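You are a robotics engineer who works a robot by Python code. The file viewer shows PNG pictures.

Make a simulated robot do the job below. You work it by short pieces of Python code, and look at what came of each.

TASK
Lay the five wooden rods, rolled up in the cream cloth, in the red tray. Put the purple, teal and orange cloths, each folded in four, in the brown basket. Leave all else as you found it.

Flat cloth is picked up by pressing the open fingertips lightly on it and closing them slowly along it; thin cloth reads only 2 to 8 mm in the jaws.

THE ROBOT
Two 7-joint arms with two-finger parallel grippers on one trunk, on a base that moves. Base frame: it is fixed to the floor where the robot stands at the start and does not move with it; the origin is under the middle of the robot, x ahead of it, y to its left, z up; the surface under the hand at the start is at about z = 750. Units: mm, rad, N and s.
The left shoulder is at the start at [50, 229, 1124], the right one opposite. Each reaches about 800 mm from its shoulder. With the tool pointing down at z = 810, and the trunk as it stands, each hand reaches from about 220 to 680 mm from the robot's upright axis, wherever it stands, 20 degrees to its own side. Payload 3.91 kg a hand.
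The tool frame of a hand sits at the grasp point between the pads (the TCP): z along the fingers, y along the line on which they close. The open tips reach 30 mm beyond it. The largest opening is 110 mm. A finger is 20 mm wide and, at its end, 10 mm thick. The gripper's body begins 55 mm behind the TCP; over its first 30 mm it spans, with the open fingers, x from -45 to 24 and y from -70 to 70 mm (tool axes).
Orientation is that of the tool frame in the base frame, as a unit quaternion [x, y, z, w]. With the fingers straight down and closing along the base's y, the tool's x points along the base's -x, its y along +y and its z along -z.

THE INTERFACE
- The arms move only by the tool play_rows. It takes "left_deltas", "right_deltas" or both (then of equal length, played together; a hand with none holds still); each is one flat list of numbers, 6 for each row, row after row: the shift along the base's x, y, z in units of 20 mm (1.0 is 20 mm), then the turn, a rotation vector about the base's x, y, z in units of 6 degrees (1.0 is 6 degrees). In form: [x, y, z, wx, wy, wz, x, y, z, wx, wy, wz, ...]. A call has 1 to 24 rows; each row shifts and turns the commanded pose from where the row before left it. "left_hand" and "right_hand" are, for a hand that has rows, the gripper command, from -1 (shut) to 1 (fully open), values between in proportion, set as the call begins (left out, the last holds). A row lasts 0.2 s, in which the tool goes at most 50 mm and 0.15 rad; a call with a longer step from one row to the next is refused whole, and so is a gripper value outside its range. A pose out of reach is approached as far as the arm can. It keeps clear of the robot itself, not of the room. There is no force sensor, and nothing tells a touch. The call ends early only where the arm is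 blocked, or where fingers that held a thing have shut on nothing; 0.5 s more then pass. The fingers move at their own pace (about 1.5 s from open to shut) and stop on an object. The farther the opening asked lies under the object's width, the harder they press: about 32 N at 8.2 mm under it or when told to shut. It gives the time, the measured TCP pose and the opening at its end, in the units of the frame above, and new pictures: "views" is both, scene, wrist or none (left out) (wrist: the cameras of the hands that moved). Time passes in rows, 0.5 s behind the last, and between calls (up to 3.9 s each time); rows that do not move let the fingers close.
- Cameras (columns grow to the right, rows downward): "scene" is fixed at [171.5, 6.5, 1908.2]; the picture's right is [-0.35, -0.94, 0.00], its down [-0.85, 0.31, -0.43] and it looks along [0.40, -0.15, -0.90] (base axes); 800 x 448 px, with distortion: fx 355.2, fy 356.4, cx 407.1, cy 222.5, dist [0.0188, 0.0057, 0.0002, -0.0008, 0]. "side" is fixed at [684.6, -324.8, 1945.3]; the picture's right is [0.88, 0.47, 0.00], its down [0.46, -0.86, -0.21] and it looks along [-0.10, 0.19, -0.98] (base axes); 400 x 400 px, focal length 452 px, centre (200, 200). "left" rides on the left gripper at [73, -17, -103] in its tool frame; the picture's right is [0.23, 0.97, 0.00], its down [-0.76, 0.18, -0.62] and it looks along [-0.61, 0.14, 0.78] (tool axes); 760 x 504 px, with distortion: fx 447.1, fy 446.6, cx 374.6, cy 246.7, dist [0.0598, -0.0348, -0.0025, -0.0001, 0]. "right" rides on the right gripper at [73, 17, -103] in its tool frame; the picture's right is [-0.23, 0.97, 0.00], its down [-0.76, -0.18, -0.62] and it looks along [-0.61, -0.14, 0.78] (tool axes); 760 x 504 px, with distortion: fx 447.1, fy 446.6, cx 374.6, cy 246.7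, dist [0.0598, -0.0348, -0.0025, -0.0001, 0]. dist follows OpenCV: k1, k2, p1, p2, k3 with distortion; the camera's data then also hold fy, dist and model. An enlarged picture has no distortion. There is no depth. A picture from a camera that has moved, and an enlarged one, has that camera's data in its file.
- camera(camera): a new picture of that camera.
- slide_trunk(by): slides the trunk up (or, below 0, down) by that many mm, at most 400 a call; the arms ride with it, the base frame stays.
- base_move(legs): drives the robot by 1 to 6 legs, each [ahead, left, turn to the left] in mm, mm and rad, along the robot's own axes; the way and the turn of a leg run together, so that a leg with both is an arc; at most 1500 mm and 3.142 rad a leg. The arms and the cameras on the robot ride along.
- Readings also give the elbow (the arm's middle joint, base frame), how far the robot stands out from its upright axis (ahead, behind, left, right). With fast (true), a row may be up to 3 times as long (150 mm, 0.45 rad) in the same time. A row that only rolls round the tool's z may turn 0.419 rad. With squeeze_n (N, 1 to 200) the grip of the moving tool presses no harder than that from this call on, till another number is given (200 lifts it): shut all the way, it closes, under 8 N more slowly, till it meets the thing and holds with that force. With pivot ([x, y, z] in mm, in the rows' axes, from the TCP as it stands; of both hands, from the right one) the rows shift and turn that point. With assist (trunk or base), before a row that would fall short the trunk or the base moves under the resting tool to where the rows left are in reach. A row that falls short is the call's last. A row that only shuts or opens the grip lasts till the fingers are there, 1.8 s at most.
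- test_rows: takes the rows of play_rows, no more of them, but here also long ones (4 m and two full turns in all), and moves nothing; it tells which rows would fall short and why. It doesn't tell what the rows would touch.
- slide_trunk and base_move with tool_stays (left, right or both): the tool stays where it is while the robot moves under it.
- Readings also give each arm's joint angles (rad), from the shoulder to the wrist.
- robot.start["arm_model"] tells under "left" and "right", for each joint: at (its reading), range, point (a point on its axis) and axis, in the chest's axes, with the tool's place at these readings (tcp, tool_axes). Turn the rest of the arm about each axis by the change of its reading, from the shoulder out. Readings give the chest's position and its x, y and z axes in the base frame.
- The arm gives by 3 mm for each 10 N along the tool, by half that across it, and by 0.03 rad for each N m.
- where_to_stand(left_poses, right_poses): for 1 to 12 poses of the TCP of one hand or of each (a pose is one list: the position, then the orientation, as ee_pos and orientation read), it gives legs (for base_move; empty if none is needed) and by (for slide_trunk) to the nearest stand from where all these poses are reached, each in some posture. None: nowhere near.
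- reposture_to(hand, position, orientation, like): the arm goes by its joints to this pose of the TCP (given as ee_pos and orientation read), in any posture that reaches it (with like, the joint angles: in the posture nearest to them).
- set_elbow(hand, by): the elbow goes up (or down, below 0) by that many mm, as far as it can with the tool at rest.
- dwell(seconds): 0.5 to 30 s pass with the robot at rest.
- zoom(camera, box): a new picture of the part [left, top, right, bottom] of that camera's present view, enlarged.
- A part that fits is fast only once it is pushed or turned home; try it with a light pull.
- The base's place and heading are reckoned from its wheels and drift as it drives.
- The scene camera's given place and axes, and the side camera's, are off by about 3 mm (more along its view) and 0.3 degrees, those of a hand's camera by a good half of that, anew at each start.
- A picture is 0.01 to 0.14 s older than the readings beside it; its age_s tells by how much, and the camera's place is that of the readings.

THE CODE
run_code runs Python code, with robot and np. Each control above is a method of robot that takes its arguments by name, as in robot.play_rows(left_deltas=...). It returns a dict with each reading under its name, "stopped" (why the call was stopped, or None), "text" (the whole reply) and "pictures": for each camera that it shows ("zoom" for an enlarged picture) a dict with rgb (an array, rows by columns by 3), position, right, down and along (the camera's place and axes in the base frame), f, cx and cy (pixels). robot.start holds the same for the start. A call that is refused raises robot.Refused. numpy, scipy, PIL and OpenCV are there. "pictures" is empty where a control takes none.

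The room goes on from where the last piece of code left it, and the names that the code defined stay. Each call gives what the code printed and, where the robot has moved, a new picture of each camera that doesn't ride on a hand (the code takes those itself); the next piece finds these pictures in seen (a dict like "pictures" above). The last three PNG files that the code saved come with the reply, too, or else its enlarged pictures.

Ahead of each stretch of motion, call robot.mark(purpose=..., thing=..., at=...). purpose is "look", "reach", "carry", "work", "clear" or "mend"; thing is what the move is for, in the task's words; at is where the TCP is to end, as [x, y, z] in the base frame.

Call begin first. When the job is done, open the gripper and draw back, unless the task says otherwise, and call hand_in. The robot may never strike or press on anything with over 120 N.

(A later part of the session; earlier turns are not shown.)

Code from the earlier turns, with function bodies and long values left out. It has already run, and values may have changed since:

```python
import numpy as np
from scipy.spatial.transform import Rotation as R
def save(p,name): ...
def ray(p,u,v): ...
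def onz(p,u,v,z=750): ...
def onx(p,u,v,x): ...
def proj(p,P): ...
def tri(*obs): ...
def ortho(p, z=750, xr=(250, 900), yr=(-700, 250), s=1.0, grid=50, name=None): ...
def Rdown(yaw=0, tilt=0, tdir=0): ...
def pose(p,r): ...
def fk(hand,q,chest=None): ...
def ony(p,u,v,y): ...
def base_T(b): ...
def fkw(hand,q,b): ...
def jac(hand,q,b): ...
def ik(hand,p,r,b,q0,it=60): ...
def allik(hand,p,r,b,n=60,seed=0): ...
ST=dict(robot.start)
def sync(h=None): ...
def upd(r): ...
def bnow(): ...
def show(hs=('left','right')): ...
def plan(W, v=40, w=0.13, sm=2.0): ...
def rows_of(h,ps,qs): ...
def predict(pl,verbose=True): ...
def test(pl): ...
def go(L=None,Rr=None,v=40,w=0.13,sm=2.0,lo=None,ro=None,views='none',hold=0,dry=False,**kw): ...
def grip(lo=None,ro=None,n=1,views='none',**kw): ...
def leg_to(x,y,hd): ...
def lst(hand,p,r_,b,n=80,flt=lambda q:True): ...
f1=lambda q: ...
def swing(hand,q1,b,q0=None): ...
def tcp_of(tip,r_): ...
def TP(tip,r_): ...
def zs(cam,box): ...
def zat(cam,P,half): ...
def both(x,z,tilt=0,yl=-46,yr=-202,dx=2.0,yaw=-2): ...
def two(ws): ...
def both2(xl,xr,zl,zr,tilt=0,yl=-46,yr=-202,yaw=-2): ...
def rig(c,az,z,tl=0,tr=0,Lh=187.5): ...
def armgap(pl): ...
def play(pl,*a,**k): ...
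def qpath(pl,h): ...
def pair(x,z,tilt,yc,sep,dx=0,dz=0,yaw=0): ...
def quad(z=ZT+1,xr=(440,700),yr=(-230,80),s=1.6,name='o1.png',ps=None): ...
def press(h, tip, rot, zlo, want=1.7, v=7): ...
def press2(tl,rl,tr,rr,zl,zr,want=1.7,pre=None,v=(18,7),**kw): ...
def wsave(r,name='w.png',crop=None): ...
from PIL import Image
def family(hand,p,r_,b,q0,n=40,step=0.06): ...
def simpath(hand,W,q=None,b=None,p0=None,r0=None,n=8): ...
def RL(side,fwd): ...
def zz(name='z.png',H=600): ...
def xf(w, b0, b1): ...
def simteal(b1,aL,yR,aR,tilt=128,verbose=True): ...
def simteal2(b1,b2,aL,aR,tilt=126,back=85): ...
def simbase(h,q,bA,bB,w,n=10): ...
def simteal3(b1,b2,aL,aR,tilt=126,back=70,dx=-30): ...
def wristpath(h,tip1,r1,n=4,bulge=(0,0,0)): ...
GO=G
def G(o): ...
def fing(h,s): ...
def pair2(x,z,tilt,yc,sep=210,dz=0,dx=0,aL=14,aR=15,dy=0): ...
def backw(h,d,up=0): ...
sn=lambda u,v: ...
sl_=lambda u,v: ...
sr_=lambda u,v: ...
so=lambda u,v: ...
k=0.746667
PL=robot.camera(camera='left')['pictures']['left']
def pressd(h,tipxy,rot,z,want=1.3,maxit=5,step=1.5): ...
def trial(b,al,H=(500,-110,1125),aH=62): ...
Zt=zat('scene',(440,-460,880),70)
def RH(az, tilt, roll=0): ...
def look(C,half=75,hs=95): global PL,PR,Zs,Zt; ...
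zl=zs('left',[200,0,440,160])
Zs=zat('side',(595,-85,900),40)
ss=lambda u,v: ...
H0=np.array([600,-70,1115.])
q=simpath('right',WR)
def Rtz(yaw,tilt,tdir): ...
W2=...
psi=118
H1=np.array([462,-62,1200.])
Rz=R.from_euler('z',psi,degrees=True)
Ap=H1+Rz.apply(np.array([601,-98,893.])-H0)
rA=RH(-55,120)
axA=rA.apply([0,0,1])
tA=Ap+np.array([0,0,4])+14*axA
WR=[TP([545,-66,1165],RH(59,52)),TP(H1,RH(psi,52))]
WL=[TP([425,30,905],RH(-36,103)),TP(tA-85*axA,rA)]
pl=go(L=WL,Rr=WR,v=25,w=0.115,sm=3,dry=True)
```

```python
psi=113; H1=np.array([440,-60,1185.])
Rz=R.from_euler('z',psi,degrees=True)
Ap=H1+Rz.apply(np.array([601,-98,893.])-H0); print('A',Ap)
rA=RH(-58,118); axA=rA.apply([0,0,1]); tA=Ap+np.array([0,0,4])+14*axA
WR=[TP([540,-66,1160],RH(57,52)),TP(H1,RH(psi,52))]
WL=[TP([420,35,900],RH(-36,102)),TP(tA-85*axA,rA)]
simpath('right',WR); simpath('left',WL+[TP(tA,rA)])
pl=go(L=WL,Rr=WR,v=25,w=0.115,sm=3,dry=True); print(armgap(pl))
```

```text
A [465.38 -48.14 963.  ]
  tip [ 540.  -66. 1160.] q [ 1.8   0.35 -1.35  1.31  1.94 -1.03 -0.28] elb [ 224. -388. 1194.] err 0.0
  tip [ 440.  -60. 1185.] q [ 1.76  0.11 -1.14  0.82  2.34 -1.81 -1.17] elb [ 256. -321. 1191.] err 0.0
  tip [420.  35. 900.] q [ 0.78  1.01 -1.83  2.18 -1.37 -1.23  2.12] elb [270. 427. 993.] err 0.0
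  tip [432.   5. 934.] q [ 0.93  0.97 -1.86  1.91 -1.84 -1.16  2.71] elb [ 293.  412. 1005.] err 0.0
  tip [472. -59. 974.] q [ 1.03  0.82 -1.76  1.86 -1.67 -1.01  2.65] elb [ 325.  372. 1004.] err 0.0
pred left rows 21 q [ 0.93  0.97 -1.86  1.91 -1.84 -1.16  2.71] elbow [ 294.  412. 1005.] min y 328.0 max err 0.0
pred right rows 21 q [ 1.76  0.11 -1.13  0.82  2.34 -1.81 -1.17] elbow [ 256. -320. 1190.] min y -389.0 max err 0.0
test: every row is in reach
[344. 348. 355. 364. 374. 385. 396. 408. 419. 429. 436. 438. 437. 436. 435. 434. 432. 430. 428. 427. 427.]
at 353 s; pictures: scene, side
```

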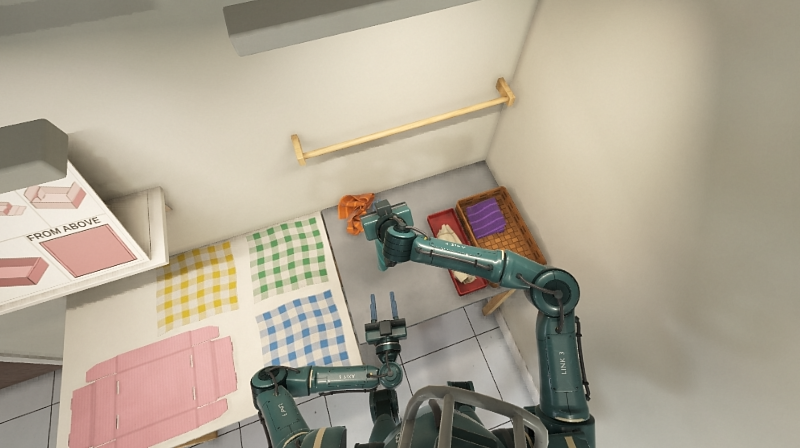

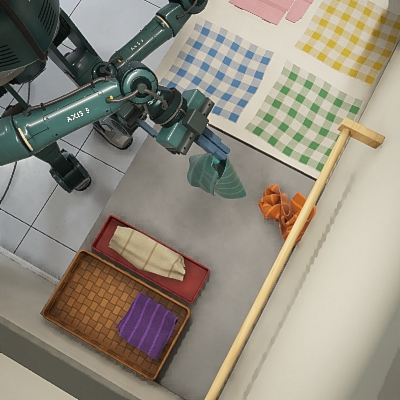

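```python
WL=[TP([420,35,908],RH(-36,102)),TP(tA-85*axA+[0,0,15],rA)]
pl=go(L=WL,Rr=WR,v=25,w=0.115,sm=3,dry=True)
robot.mark(purpose='reach',thing='teal cloth (hem corner)',at=[float(x) for x in TP(tA,rA)[0]])
r=play(pl,30,None,'none',guard=-484)
show()
look((455,-55,960),50,60)
```

```text
pred left rows 21 q [ 0.95  0.99 -1.84  1.96 -1.82 -1.12  2.7 ] elbow [ 292.  417. 1011.] min y 328.0 max err 0.0
pred right rows 21 q [ 1.76  0.11 -1.13  0.82  2.34 -1.81 -1.17] elbow [ 256. -320. 1190.] min y -389.0 max err 0.0
test: every row is in reach
left [418.   27.5 935.1] err [-0.1  0.   0.5] rot err [ 0.  -0.1  0. ] open 29.8 elbow [291.0, 418.0, 1011.1] q [ 0.94  1.   -1.83  1.96 -1.82 -1.12  2.7 ]
right [ 449.3  -80.9 1203.8] err [0.1 0.9 0.3] rot err [ 0.2  0.1 -0. ] open 2.1 elbow [257.0, -319.1, 1189.1] q [ 1.75  0.1  -1.12  0.82  2.32 -1.81 -1.16]
t 357.2 base [-20.1, 9.5, -0.265] chest [-22.3, 5.9, 1124.4] stopped None
scales [0.7466666666666667, 0.6666666666666666] split at 1071
at 358 s; pictures: scene, side, w.png, z.png
```

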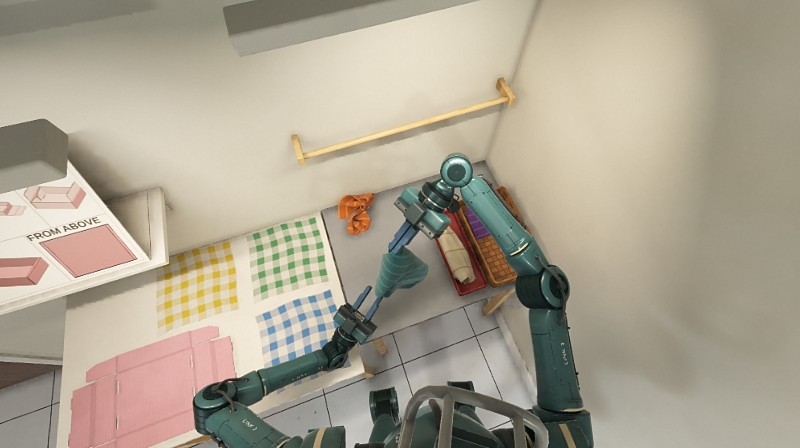

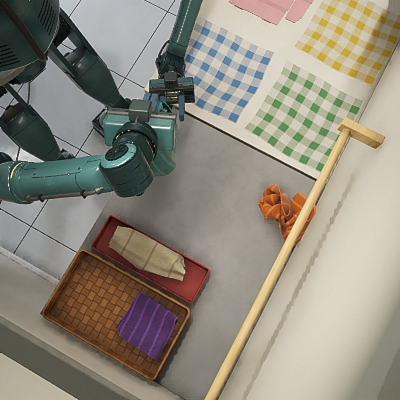

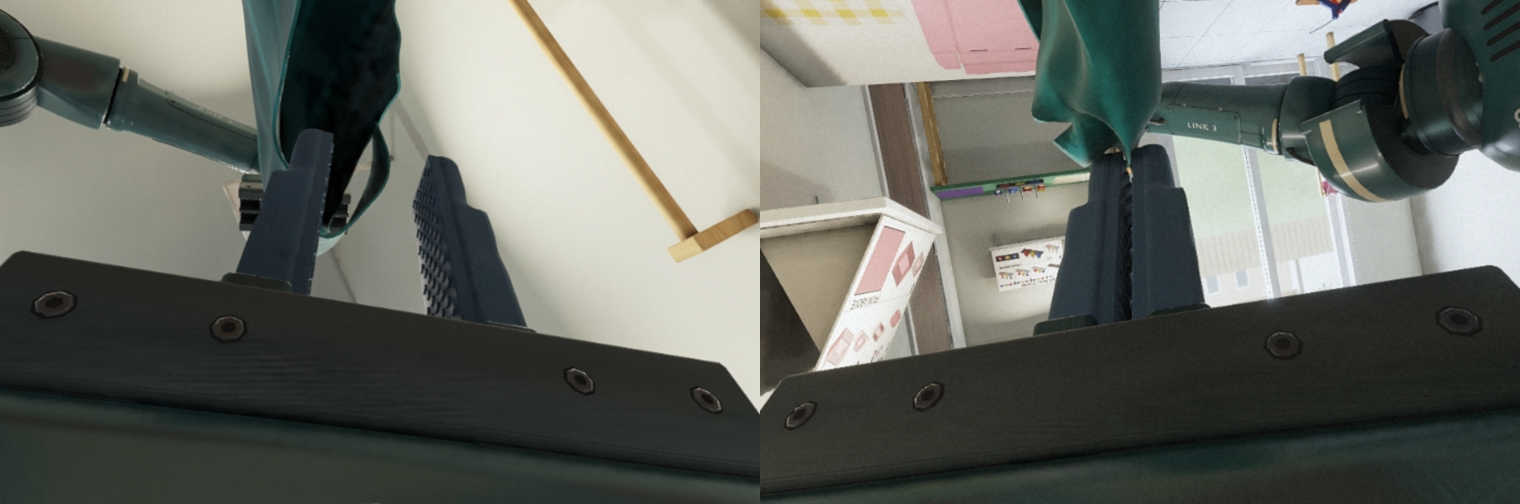

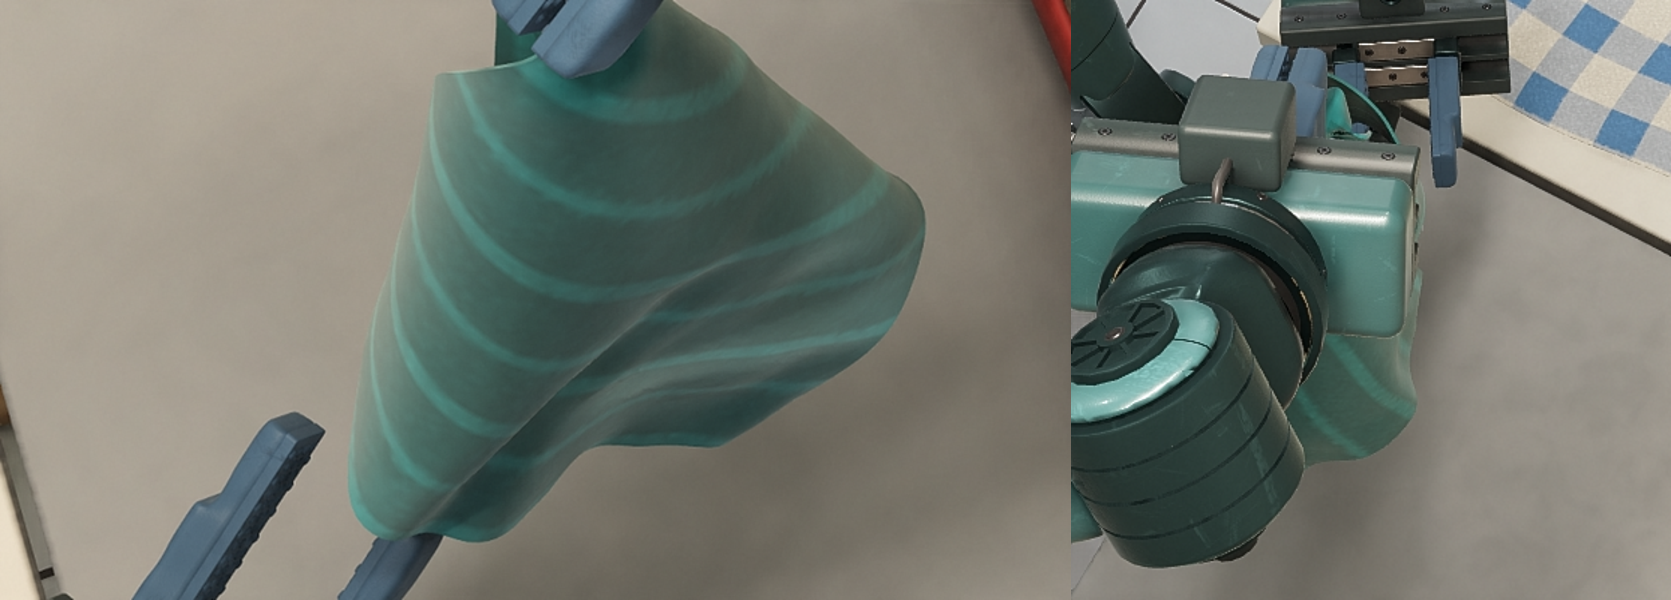

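```python
print('A pred',np.round(proj(PL,Ap)),np.round(np.array(proj(Zt,Ap))/k),'T2 pred',np.round(proj(PL,H1+Rz.apply(np.array([594,-88,912.])-H0))),'far lobe',np.round(proj(PL,H1+Rz.apply(np.array([668,-65,915.])-H0))))
zl=zs('left',[200,0,480,260]); 
im=np.clip((zl['rgb']/255.0)**0.6*255,0,255).astype(np.uint8); Image.fromarray(im).resize((im.shape[1]*2,im.shape[0]*2),Image.LANCZOS).save('z1.png')
im=np.clip((PL['rgb']/255.0)**0.6*255,0,255).astype(np.uint8); Image.fromarray(im).resize((1520,1008),Image.LANCZOS).save('z2.png')
```

```text
A pred [386.  68.] [501. 272.] T2 pred [355.  85.] far lobe [302. 232.]
at 358 s; pictures: z1.png, z2.png
```

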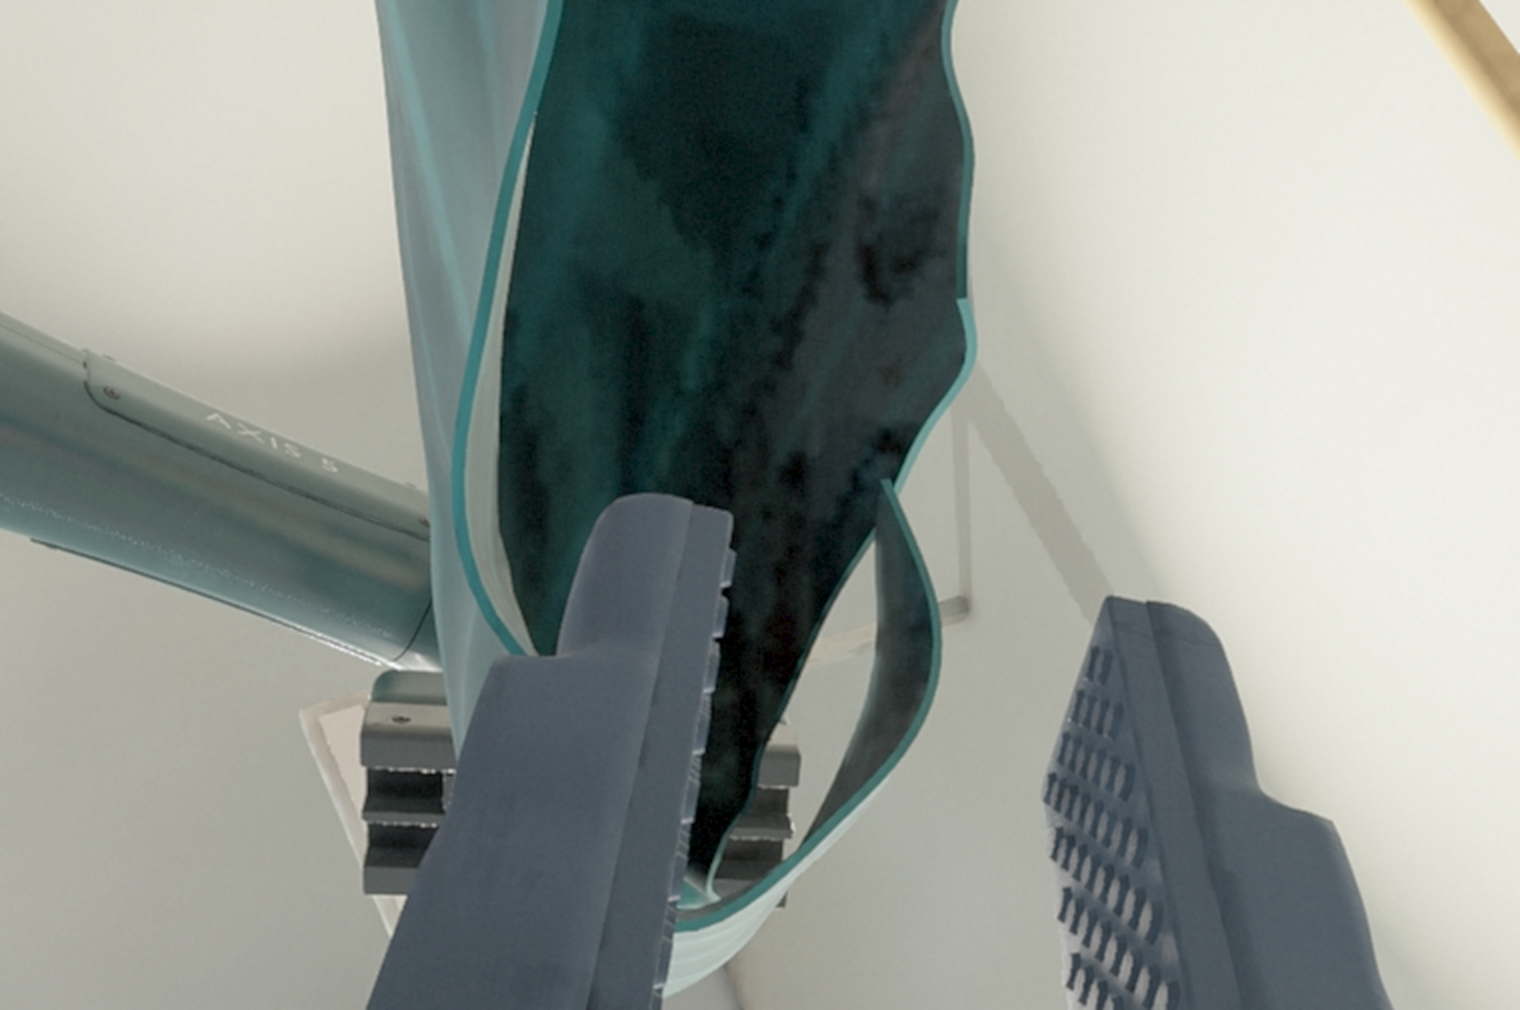

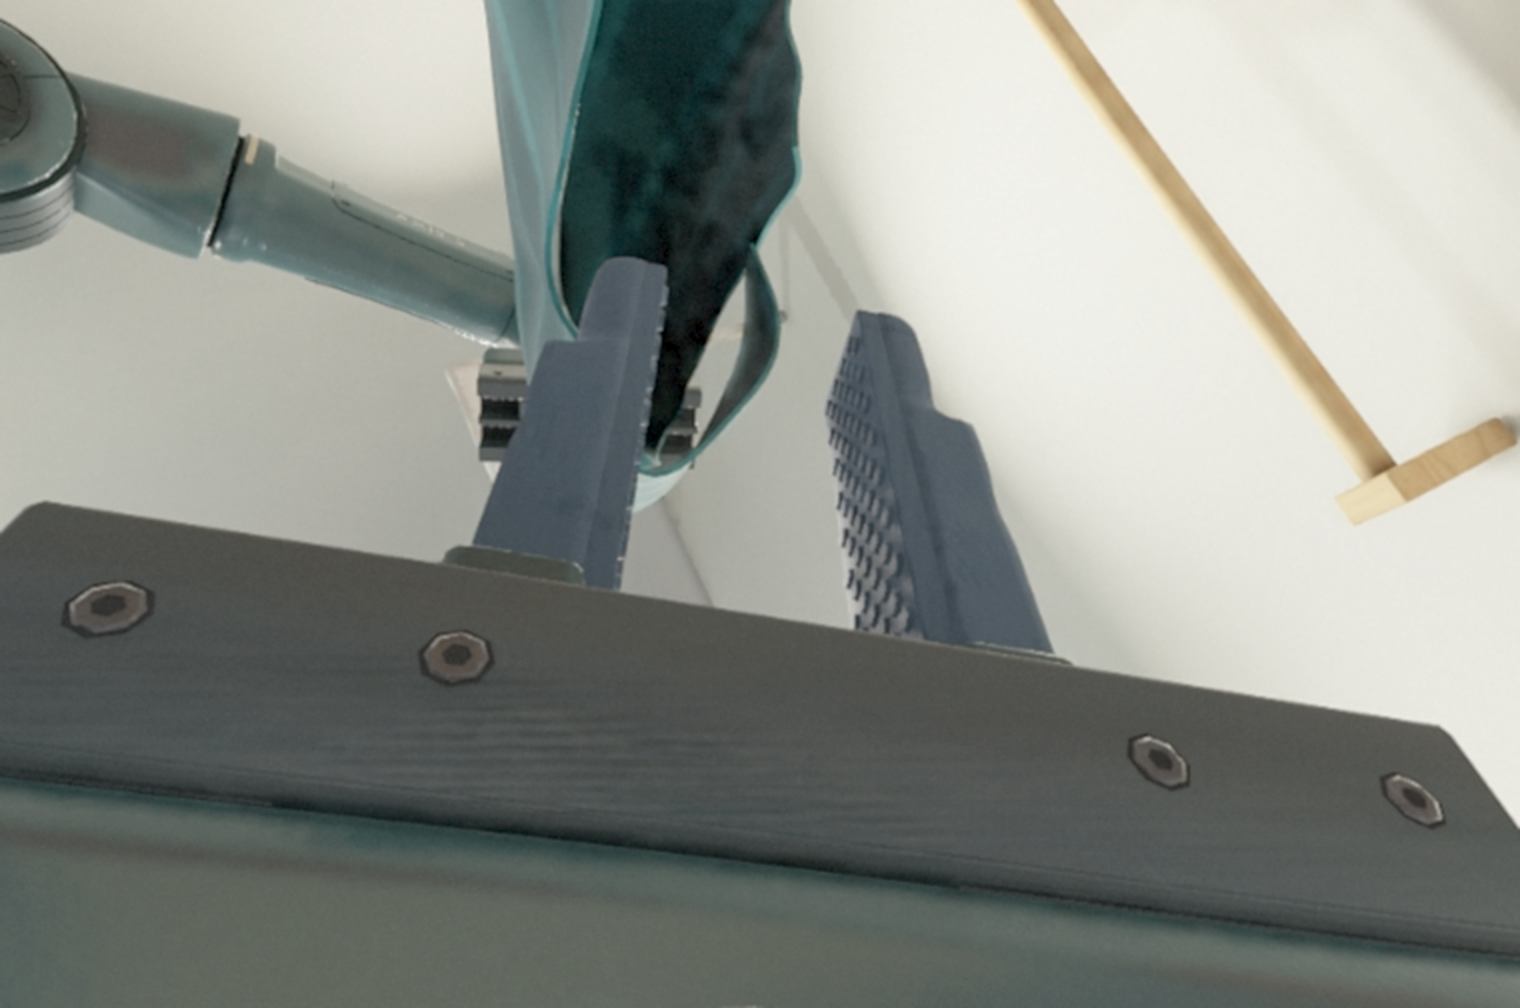

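```python
for z in (958,963,968): print('A',z,onz(zl,481,150,z).round(1),[onz(zl,u/2,v/2,z).round(0).tolist() for u,v in [(970,150),(947,30)]])
for z in (978,985): print('T2',z,onz(zl,885/2,240,z).round(1),[onz(zl,u/2,v/2,z).round(0).tolist() for u,v in [(938,640),(870,790),(690,925)]])
print('far lobe by scene',tri((zl,690/2,925/2),(Zt,385*k,540*k)))
print(PL['position'],fing('left',1),fing('left',-1))
print('hem',[ (z,onz(zl,u/2,v/2,z).round(0).tolist()) for u,v,z in [(970,350,975),(925,435,990)]])
```

```text
A 958 [461.9 -38.4 958. ] [[472.0, -57.0, 958.0], [478.0, -73.0, 958.0]]
A 963 [465.2 -42.2 963. ] [[476.0, -61.0, 963.0], [481.0, -79.0, 963.0]]
A 968 [468.4 -46.  968. ] [[479.0, -66.0, 968.0], [485.0, -84.0, 968.0]]
T2 978 [454.7 -33.  978. ] [[451.0, -12.0, 978.0], [436.0, 1.0, 978.0], [413.0, 9.0, 978.0]]
T2 985 [458.4 -37.4 985. ] [[455.0, -16.0, 985.0], [439.0, -1.0, 985.0], [415.0, 6.0, 985.0]]
far lobe by scene (array([409.9,   5.6, 975. ]), [5.0, 5.0])
[373.1  65.8 821.1] [444.66  12.94 949.22] [419.4   -2.86 949.17]
hem [(975, [471.0, -45.0, 975.0]), (990, [469.0, -45.0, 990.0])]
at 358 s; pictures: none, as the robot has not moved
```

```python
zl0=zl
r=go(L=[TP([454,-24,953],rA)],v=14,sm=1.5)
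zl=zs('left',[280,30,500,260])
def bright(p,name,s=2,g=0.6):
    im=np.clip((p['rgb']/255.0)**g*255,0,255).astype(np.uint8); Image.fromarray(im).resize((int(im.shape[1]*s),int(im.shape[0]*s)),Image.LANCZOS).save(name)
bright(zl,'z1.png')
print([np.round(np.array(proj(zl,onz(zl0,481,150,z)))*2) for z in (953,963,973)])
show(('left',))
```

```text
[array([704., 515.]), array([709., 491.]), array([713., 471.])]
left [440.3  -1.7 939.4] err [ 0.3 -0.2  0.5] rot err [ 0.  -0.1  0. ] open 29.8 elbow [306.1, 396.1, 1003.0] q [ 0.96  0.91 -1.79  1.89 -1.77 -1.07  2.69]
t 359.1 base [-20.1, 9.5, -0.265] chest [-22.2, 6.0, 1124.4] stopped None
at 359 s; pictures: scene, side, z1.png
```

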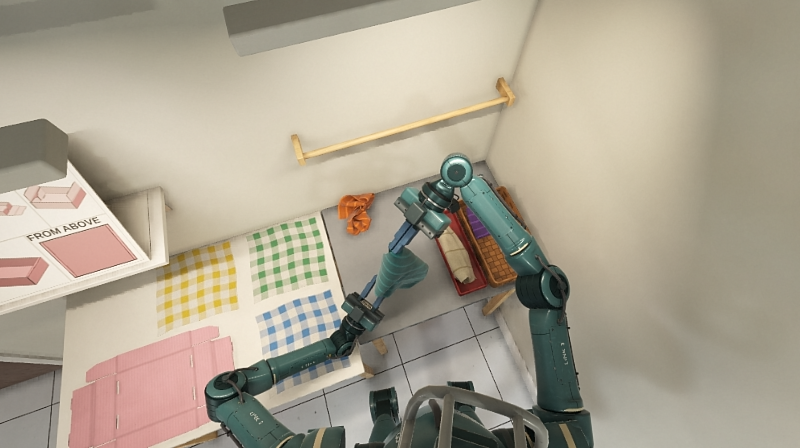

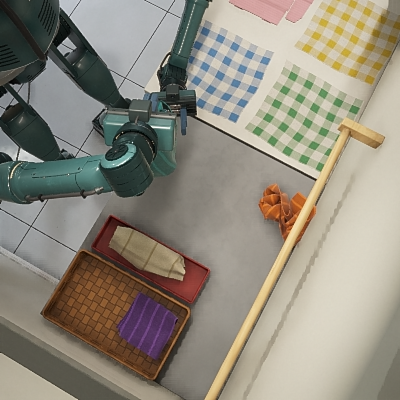

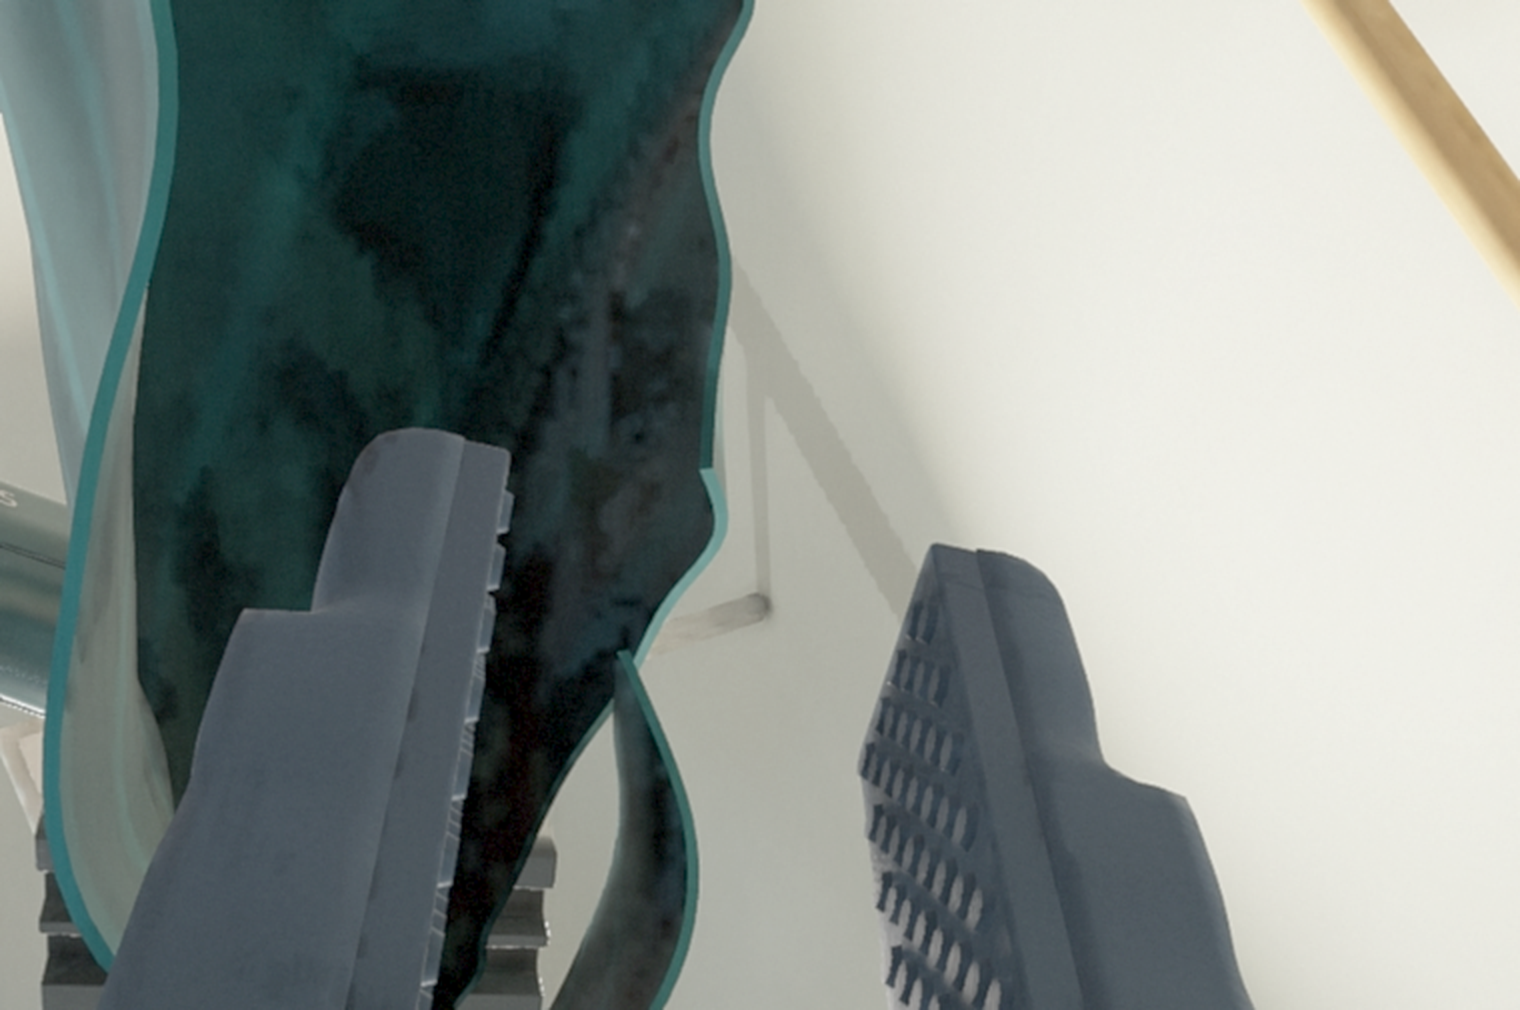

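```python
print('A',tri((zl0,481,150),(zl,353,234)),'T2',tri((zl0,442.5,240),(zl,311.5,326)))
zl2=zs('left',[280,30,500,260])
d=np.abs(zl2['rgb'].astype(int)-zl['rgb'].astype(int)).sum(2); print((d>60).mean())
Image.fromarray(np.hstack([zl['rgb'][150:400,250:450],zl2['rgb'][150:400,250:450]])).resize((1200,750)).save('z1.png')
```

```text
A (array([471.5, -50.2, 973.2]), [0.4, 0.4]) T2 (array([ 470. ,  -51.8, 1007.6]), [0.2, 0.2])
0.0
at 359 s; pictures: z1.png
```

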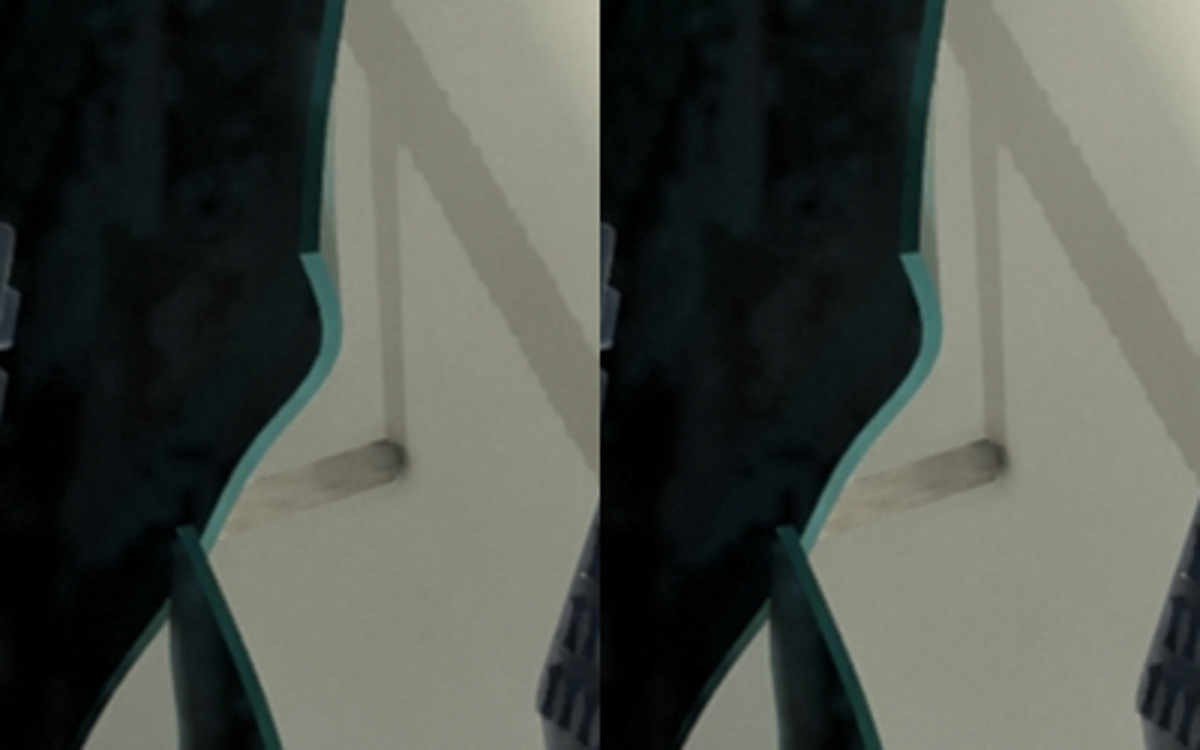

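```python
zl1=zl
tA=np.array([479.5,-63,986.])
r=go(L=[TP(tA-28*axA,rA),TP(tA,rA)],v=[12,10],sm=1.5)
zl=zs('left',[280,80,500,310]); bright(zl,'z1.png')
print([np.round(np.array(proj(zl,onz(zl1,353,234,z)))*2) for z in (963,973,983)])
show(('left',))
```

```text
[array([720., 536.]), array([719., 510.]), array([718., 488.])]
left [465.1 -40.5 972. ] err [-0.4  0.   0.1] rot err [ 0.1 -0.1  0.1] open 29.8 elbow [326.9, 371.1, 1007.9] q [ 1.05  0.82 -1.74  1.87 -1.64 -0.98  2.64]
t 361.0 base [-20.1, 9.5, -0.265] chest [-22.2, 6.0, 1124.1] stopped None
at 361 s; pictures: scene, side, z1.png
```

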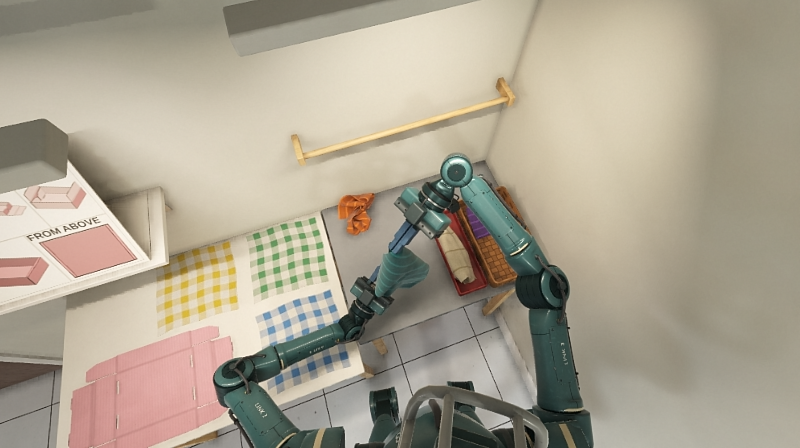

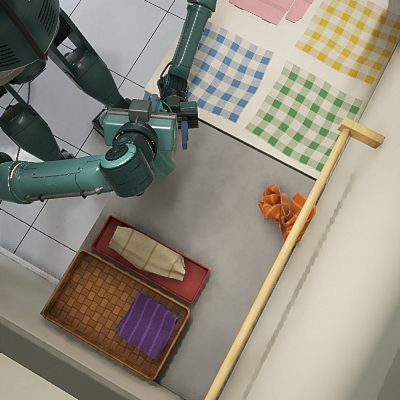

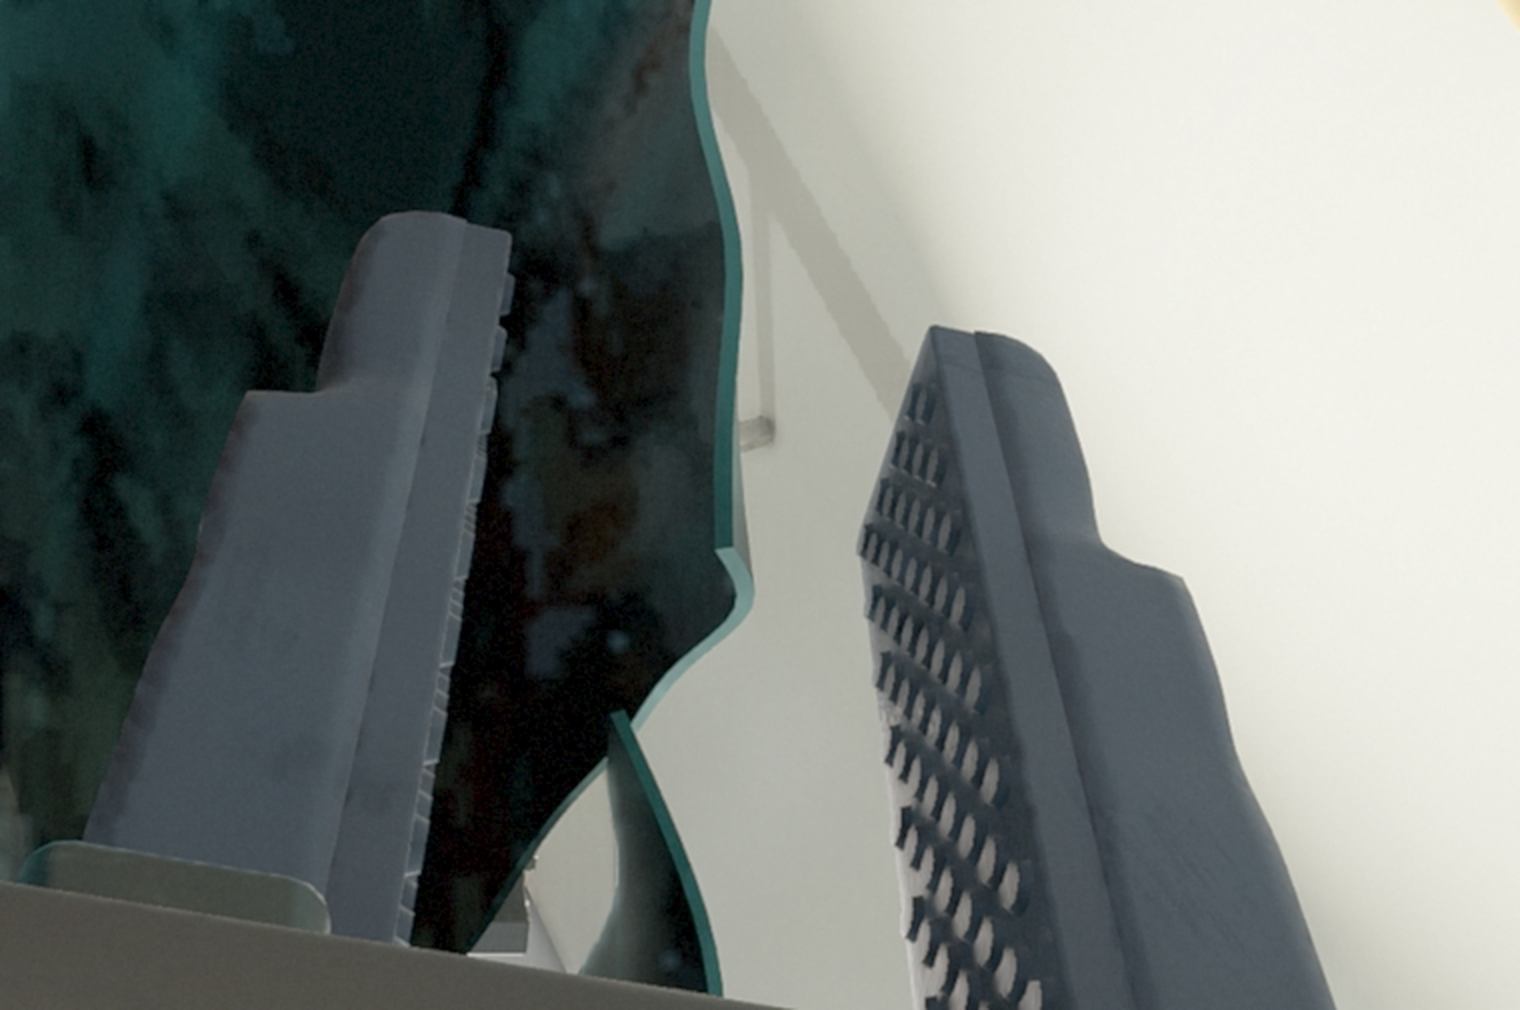

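```python
zl3=zs('left',[280,80,500,310]); bright(zl3,'z1.png')
o0=(zl0,481,150); o1=(zl1,353,234); o2=(zl,361,274)
print('A 0-2',tri(o0,o2),'1-2',tri(o1,o2),'all',tri(o0,o1,o2))
t0=(zl0,442.5,240); t1=(zl1,311.5,326); t2=(zl,309,356)
print('T2 0-2',tri(t0,t2),'1-2',tri(t1,t2))
def totool(h,P):
    return R.from_quat(ST[h+'_orientation']).inv().apply(np.array(P)-ST[h+'_ee_pos']).round(1)
print('A in tool',totool('left',tri(o0,o2)[0]),totool('left',tri(o1,o2)[0]))
```

```text
A 0-2 (array([467.3, -44.9, 966.5]), [0.2, 0.2]) 1-2 (array([463.9, -42. , 959. ]), [0.0, 0.0]) all (array([467.2, -45.1, 966. ]), [0.5, 0.9, 0.4])
T2 0-2 (array([ 468.6,  -49.5, 1004.3]), [0.2, 0.2]) 1-2 (array([ 467.1,  -48.2, 1000.2]), [0.3, 0.3])
A in tool [ 7.2 -0.5  1.7] [11.8 -1.8 -5.5]
at 361 s; pictures: z1.png
```

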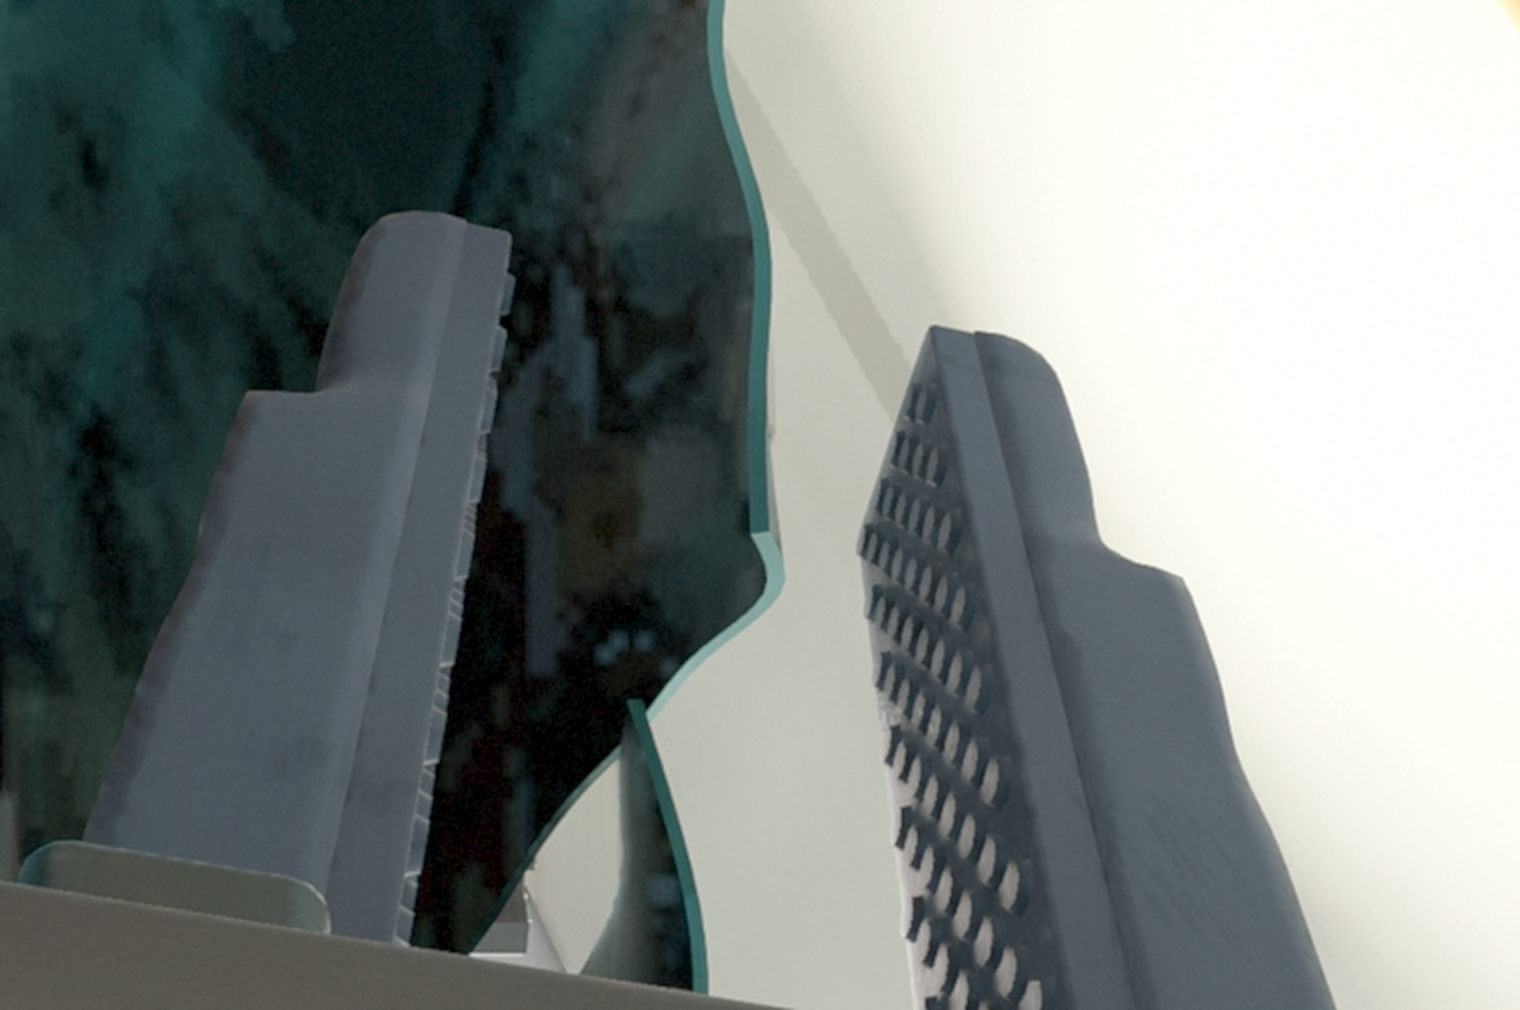

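```python
r=grip(lo=0,squeeze_n=25)
show()
zl=zs('left',[280,80,500,310]); bright(zl,'z1.png',1.5)
Zt=zat('scene',(455,-55,1000),60); save(Zt,'z2.png')
```

```text
left [465.4 -40.6 972.1] err [-0.1 -0.1  0.2] rot err [ 0.1 -0.1 -0. ] open 1.9 elbow [326.9, 371.1, 1007.9] q [ 1.05  0.82 -1.74  1.87 -1.64 -0.98  2.64]
right [ 449.6  -80.8 1203.3] err [ 0.4  1.  -0.2] rot err [ 0.2  0.2 -0.2] open 2.1 elbow [257.1, -318.9, 1188.1] q [ 1.75  0.1  -1.12  0.82  2.32 -1.81 -1.16]
t 362.6 base [-20.1, 9.5, -0.265] chest [-22.2, 6.0, 1124.1] stopped None
at 363 s; pictures: scene, side, z1.png, z2.png
```

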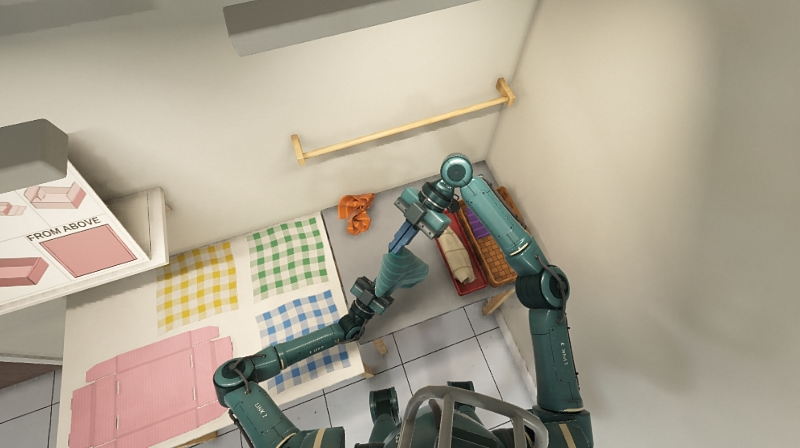

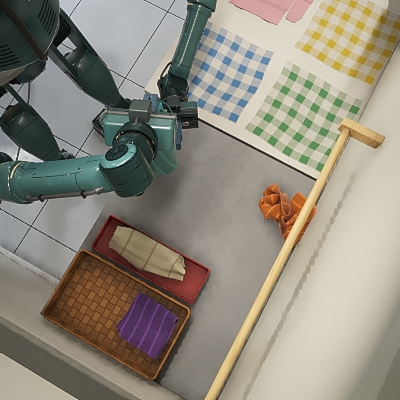

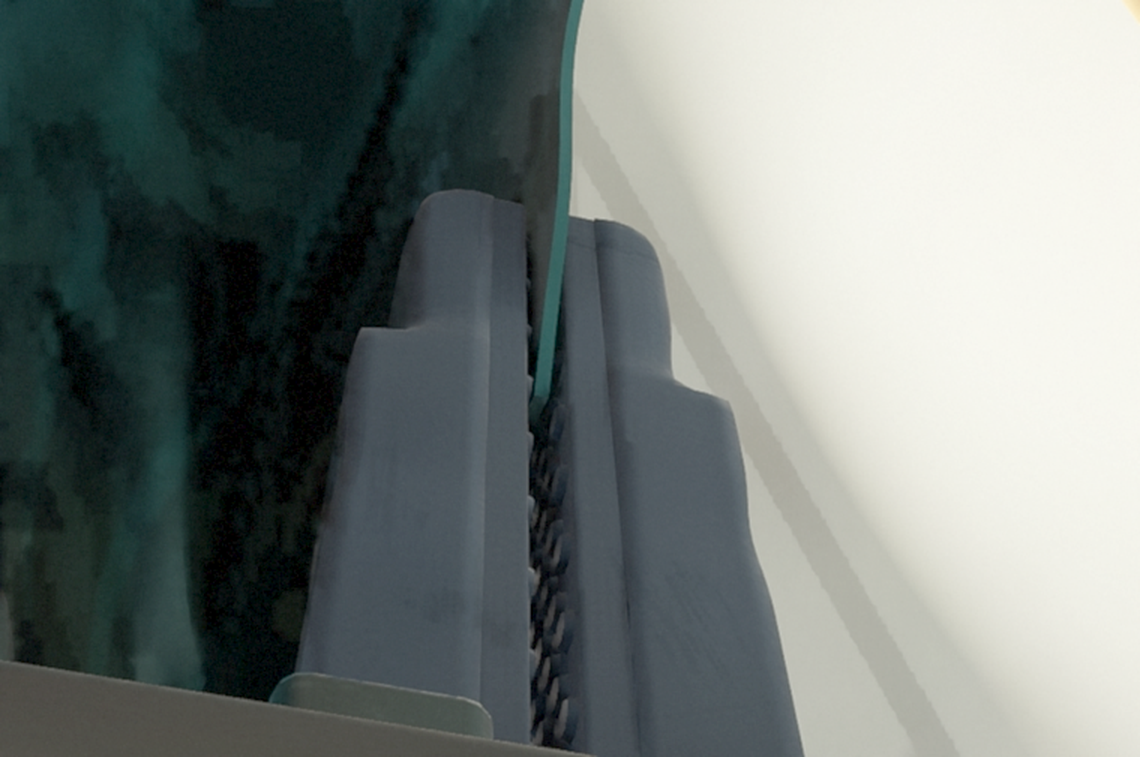

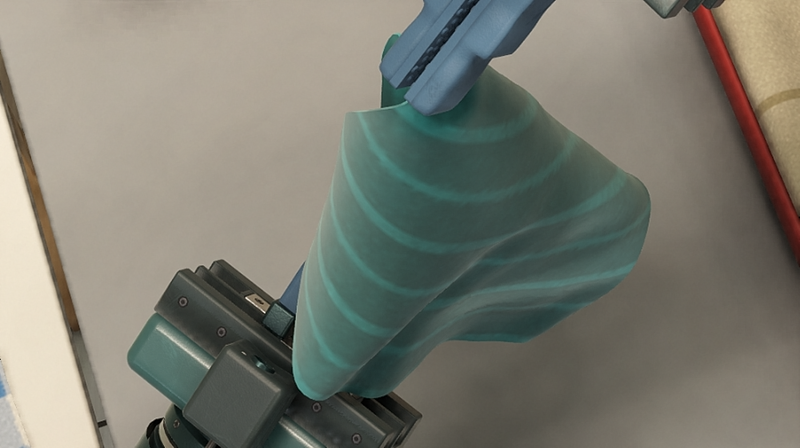

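```python
def RRl(tilt,al,d): return GO(-90,tilt,al)*R.from_euler('z',d,degrees=True)
aL=26
WL=[TP([475,-40,990],RH(-48,104,15)),TP([470,0,995],RH(-32,78,48)),TP([466,26,997],GO(-90,52,aL)),TP([462,32,996],GO(-90,42,aL))]
WR=[TP([455,-100,1170],Rdown(145,44,90)),TP([468,-150,1120],Rdown(190,30,55)),TP([470,-172,1050],RRl(30,0,42)),TP([464,-180,988],RRl(38,12,16))]
for a_,b_ in zip(WL,WR): print(np.linalg.norm((a_[0]+30*a_[1].apply([0,0,1]))-(b_[0]+30*b_[1].apply([0,0,1]))).round(0))
qa=simpath('left',WL); qb=simpath('right',WR)
pl=go(L=WL,Rr=WR,v=22,w=0.12,sm=2.5,dry=True); print(armgap(pl))
print([np.linalg.norm((pl['left'][0][i]+30*pl['left'][1][i].apply([0,0,1]))-(pl['right'][0][i]+30*pl['right'][1][i].apply([0,0,1]))).round(0) for i in range(len(pl['left'][0]))])
print(qpath(pl,'right')[:,6].round(2)); print(qpath(pl,'left')[:,5].round(2))
```

```text
191.0
195.0
205.0
212.0
  tip [475. -40. 990.] q [ 1.08  0.95 -1.72  2.15 -1.15 -0.89  1.92] elb [ 312.  404. 1029.] err 0.0
  tip [470.   0. 995.] q [ 1.46  0.99 -1.84  2.46 -0.16 -1.19  0.84] elb [ 328.  406. 1099.] err 0.0
  tip [466.  26. 997.] q [ 1.85  1.04 -1.9   2.45  0.61 -1.09  0.2 ] elb [ 315.  419. 1167.] err 0.0
  tip [462.  32. 996.] q [ 1.92  1.06 -1.88  2.39  0.92 -1.02  0.08] elb [ 306.  426. 1176.] err 0.0
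  tip [ 455. -100. 1170.] q [ 1.7   0.32 -1.06  1.18  2.08 -1.62 -1.74] elb [ 233. -382. 1172.] err 0.0
  tip [ 468. -150. 1120.] q [ 1.68  0.45 -1.12  1.49  1.71 -1.56 -2.48] elb [ 211. -417. 1164.] err 0.0
  tip [ 470. -172. 1050.] q [ 1.71  0.47 -1.36  1.79  1.29 -1.55 -2.94] elb [ 207. -420. 1167.] err 0.0
  tip [ 464. -180.  988.] q [ 1.93  0.4  -1.85  1.94  1.13 -1.36 -3.  ] elb [ 206. -400. 1223.] err 0.0
pred left rows 29 q [ 1.93  1.06 -1.88  2.39  0.92 -1.02  0.08] elbow [ 306.  426. 1177.] min y 372.0 max err 0.0
pred right rows 29 q [ 1.93  0.41 -1.85  1.94  1.13 -1.36 -3.  ] elbow [ 207. -400. 1222.] min y -419.0 max err 0.0
test: every row is in reach
[342. 342. 343. 343. 344. 344. 344. 343. 340. 336. 332. 328. 324. 321. 317. 312. 305. 297. 289. 281. 274. 267. 260. 253. 246. 240. 235. 231. 230.]
[np.float64(202.0), np.float64(200.0), np.float64(197.0), np.float64(194.0), np.float64(192.0), np.float64(191.0), np.float64(190.0), np.float64(189.0), np.float64(187.0), np.float64(185.0), np.float64(184.0), np.float64(185.0), np.float64(186.0), np.float64(188.0), np.float64(191.0), np.float64(193.0), np.float64(194.0), np.float64(193.0), np.float64(194.0), np.float64(195.0), np.float64(197.0), np.float64(200.0), np.float64(203.0), np.float64(204.0), np.float64(206.0), np.float64(207.0), np.float64(210.0), np.float64(211.0), np.float64(212.0)]
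[-1.16 -1.18 -1.24 -1.33 -1.42 -1.51 -1.59 -1.68 -1.77 -1.87 -1.96 -2.06 -2.15 -2.23 -2.32 -2.4  -2.48 -2.56 -2.63 -2.69 -2.75 -2.81 -2.86 -2.92 -2.96 -3.
 -3.   -3.   -3.   -3.  ]
[-0.98 -0.97 -0.95 -0.92 -0.9  -0.88 -0.88 -0.87 -0.87 -0.87 -0.88 -0.9  -0.94 -0.99 -1.05 -1.12 -1.16 -1.16 -1.14 -1.12 -1.1  -1.09 -1.09 -1.08 -1.08 -1.06
 -1.04 -1.03 -1.02 -1.02]
at 363 s; pictures: scene, side
```

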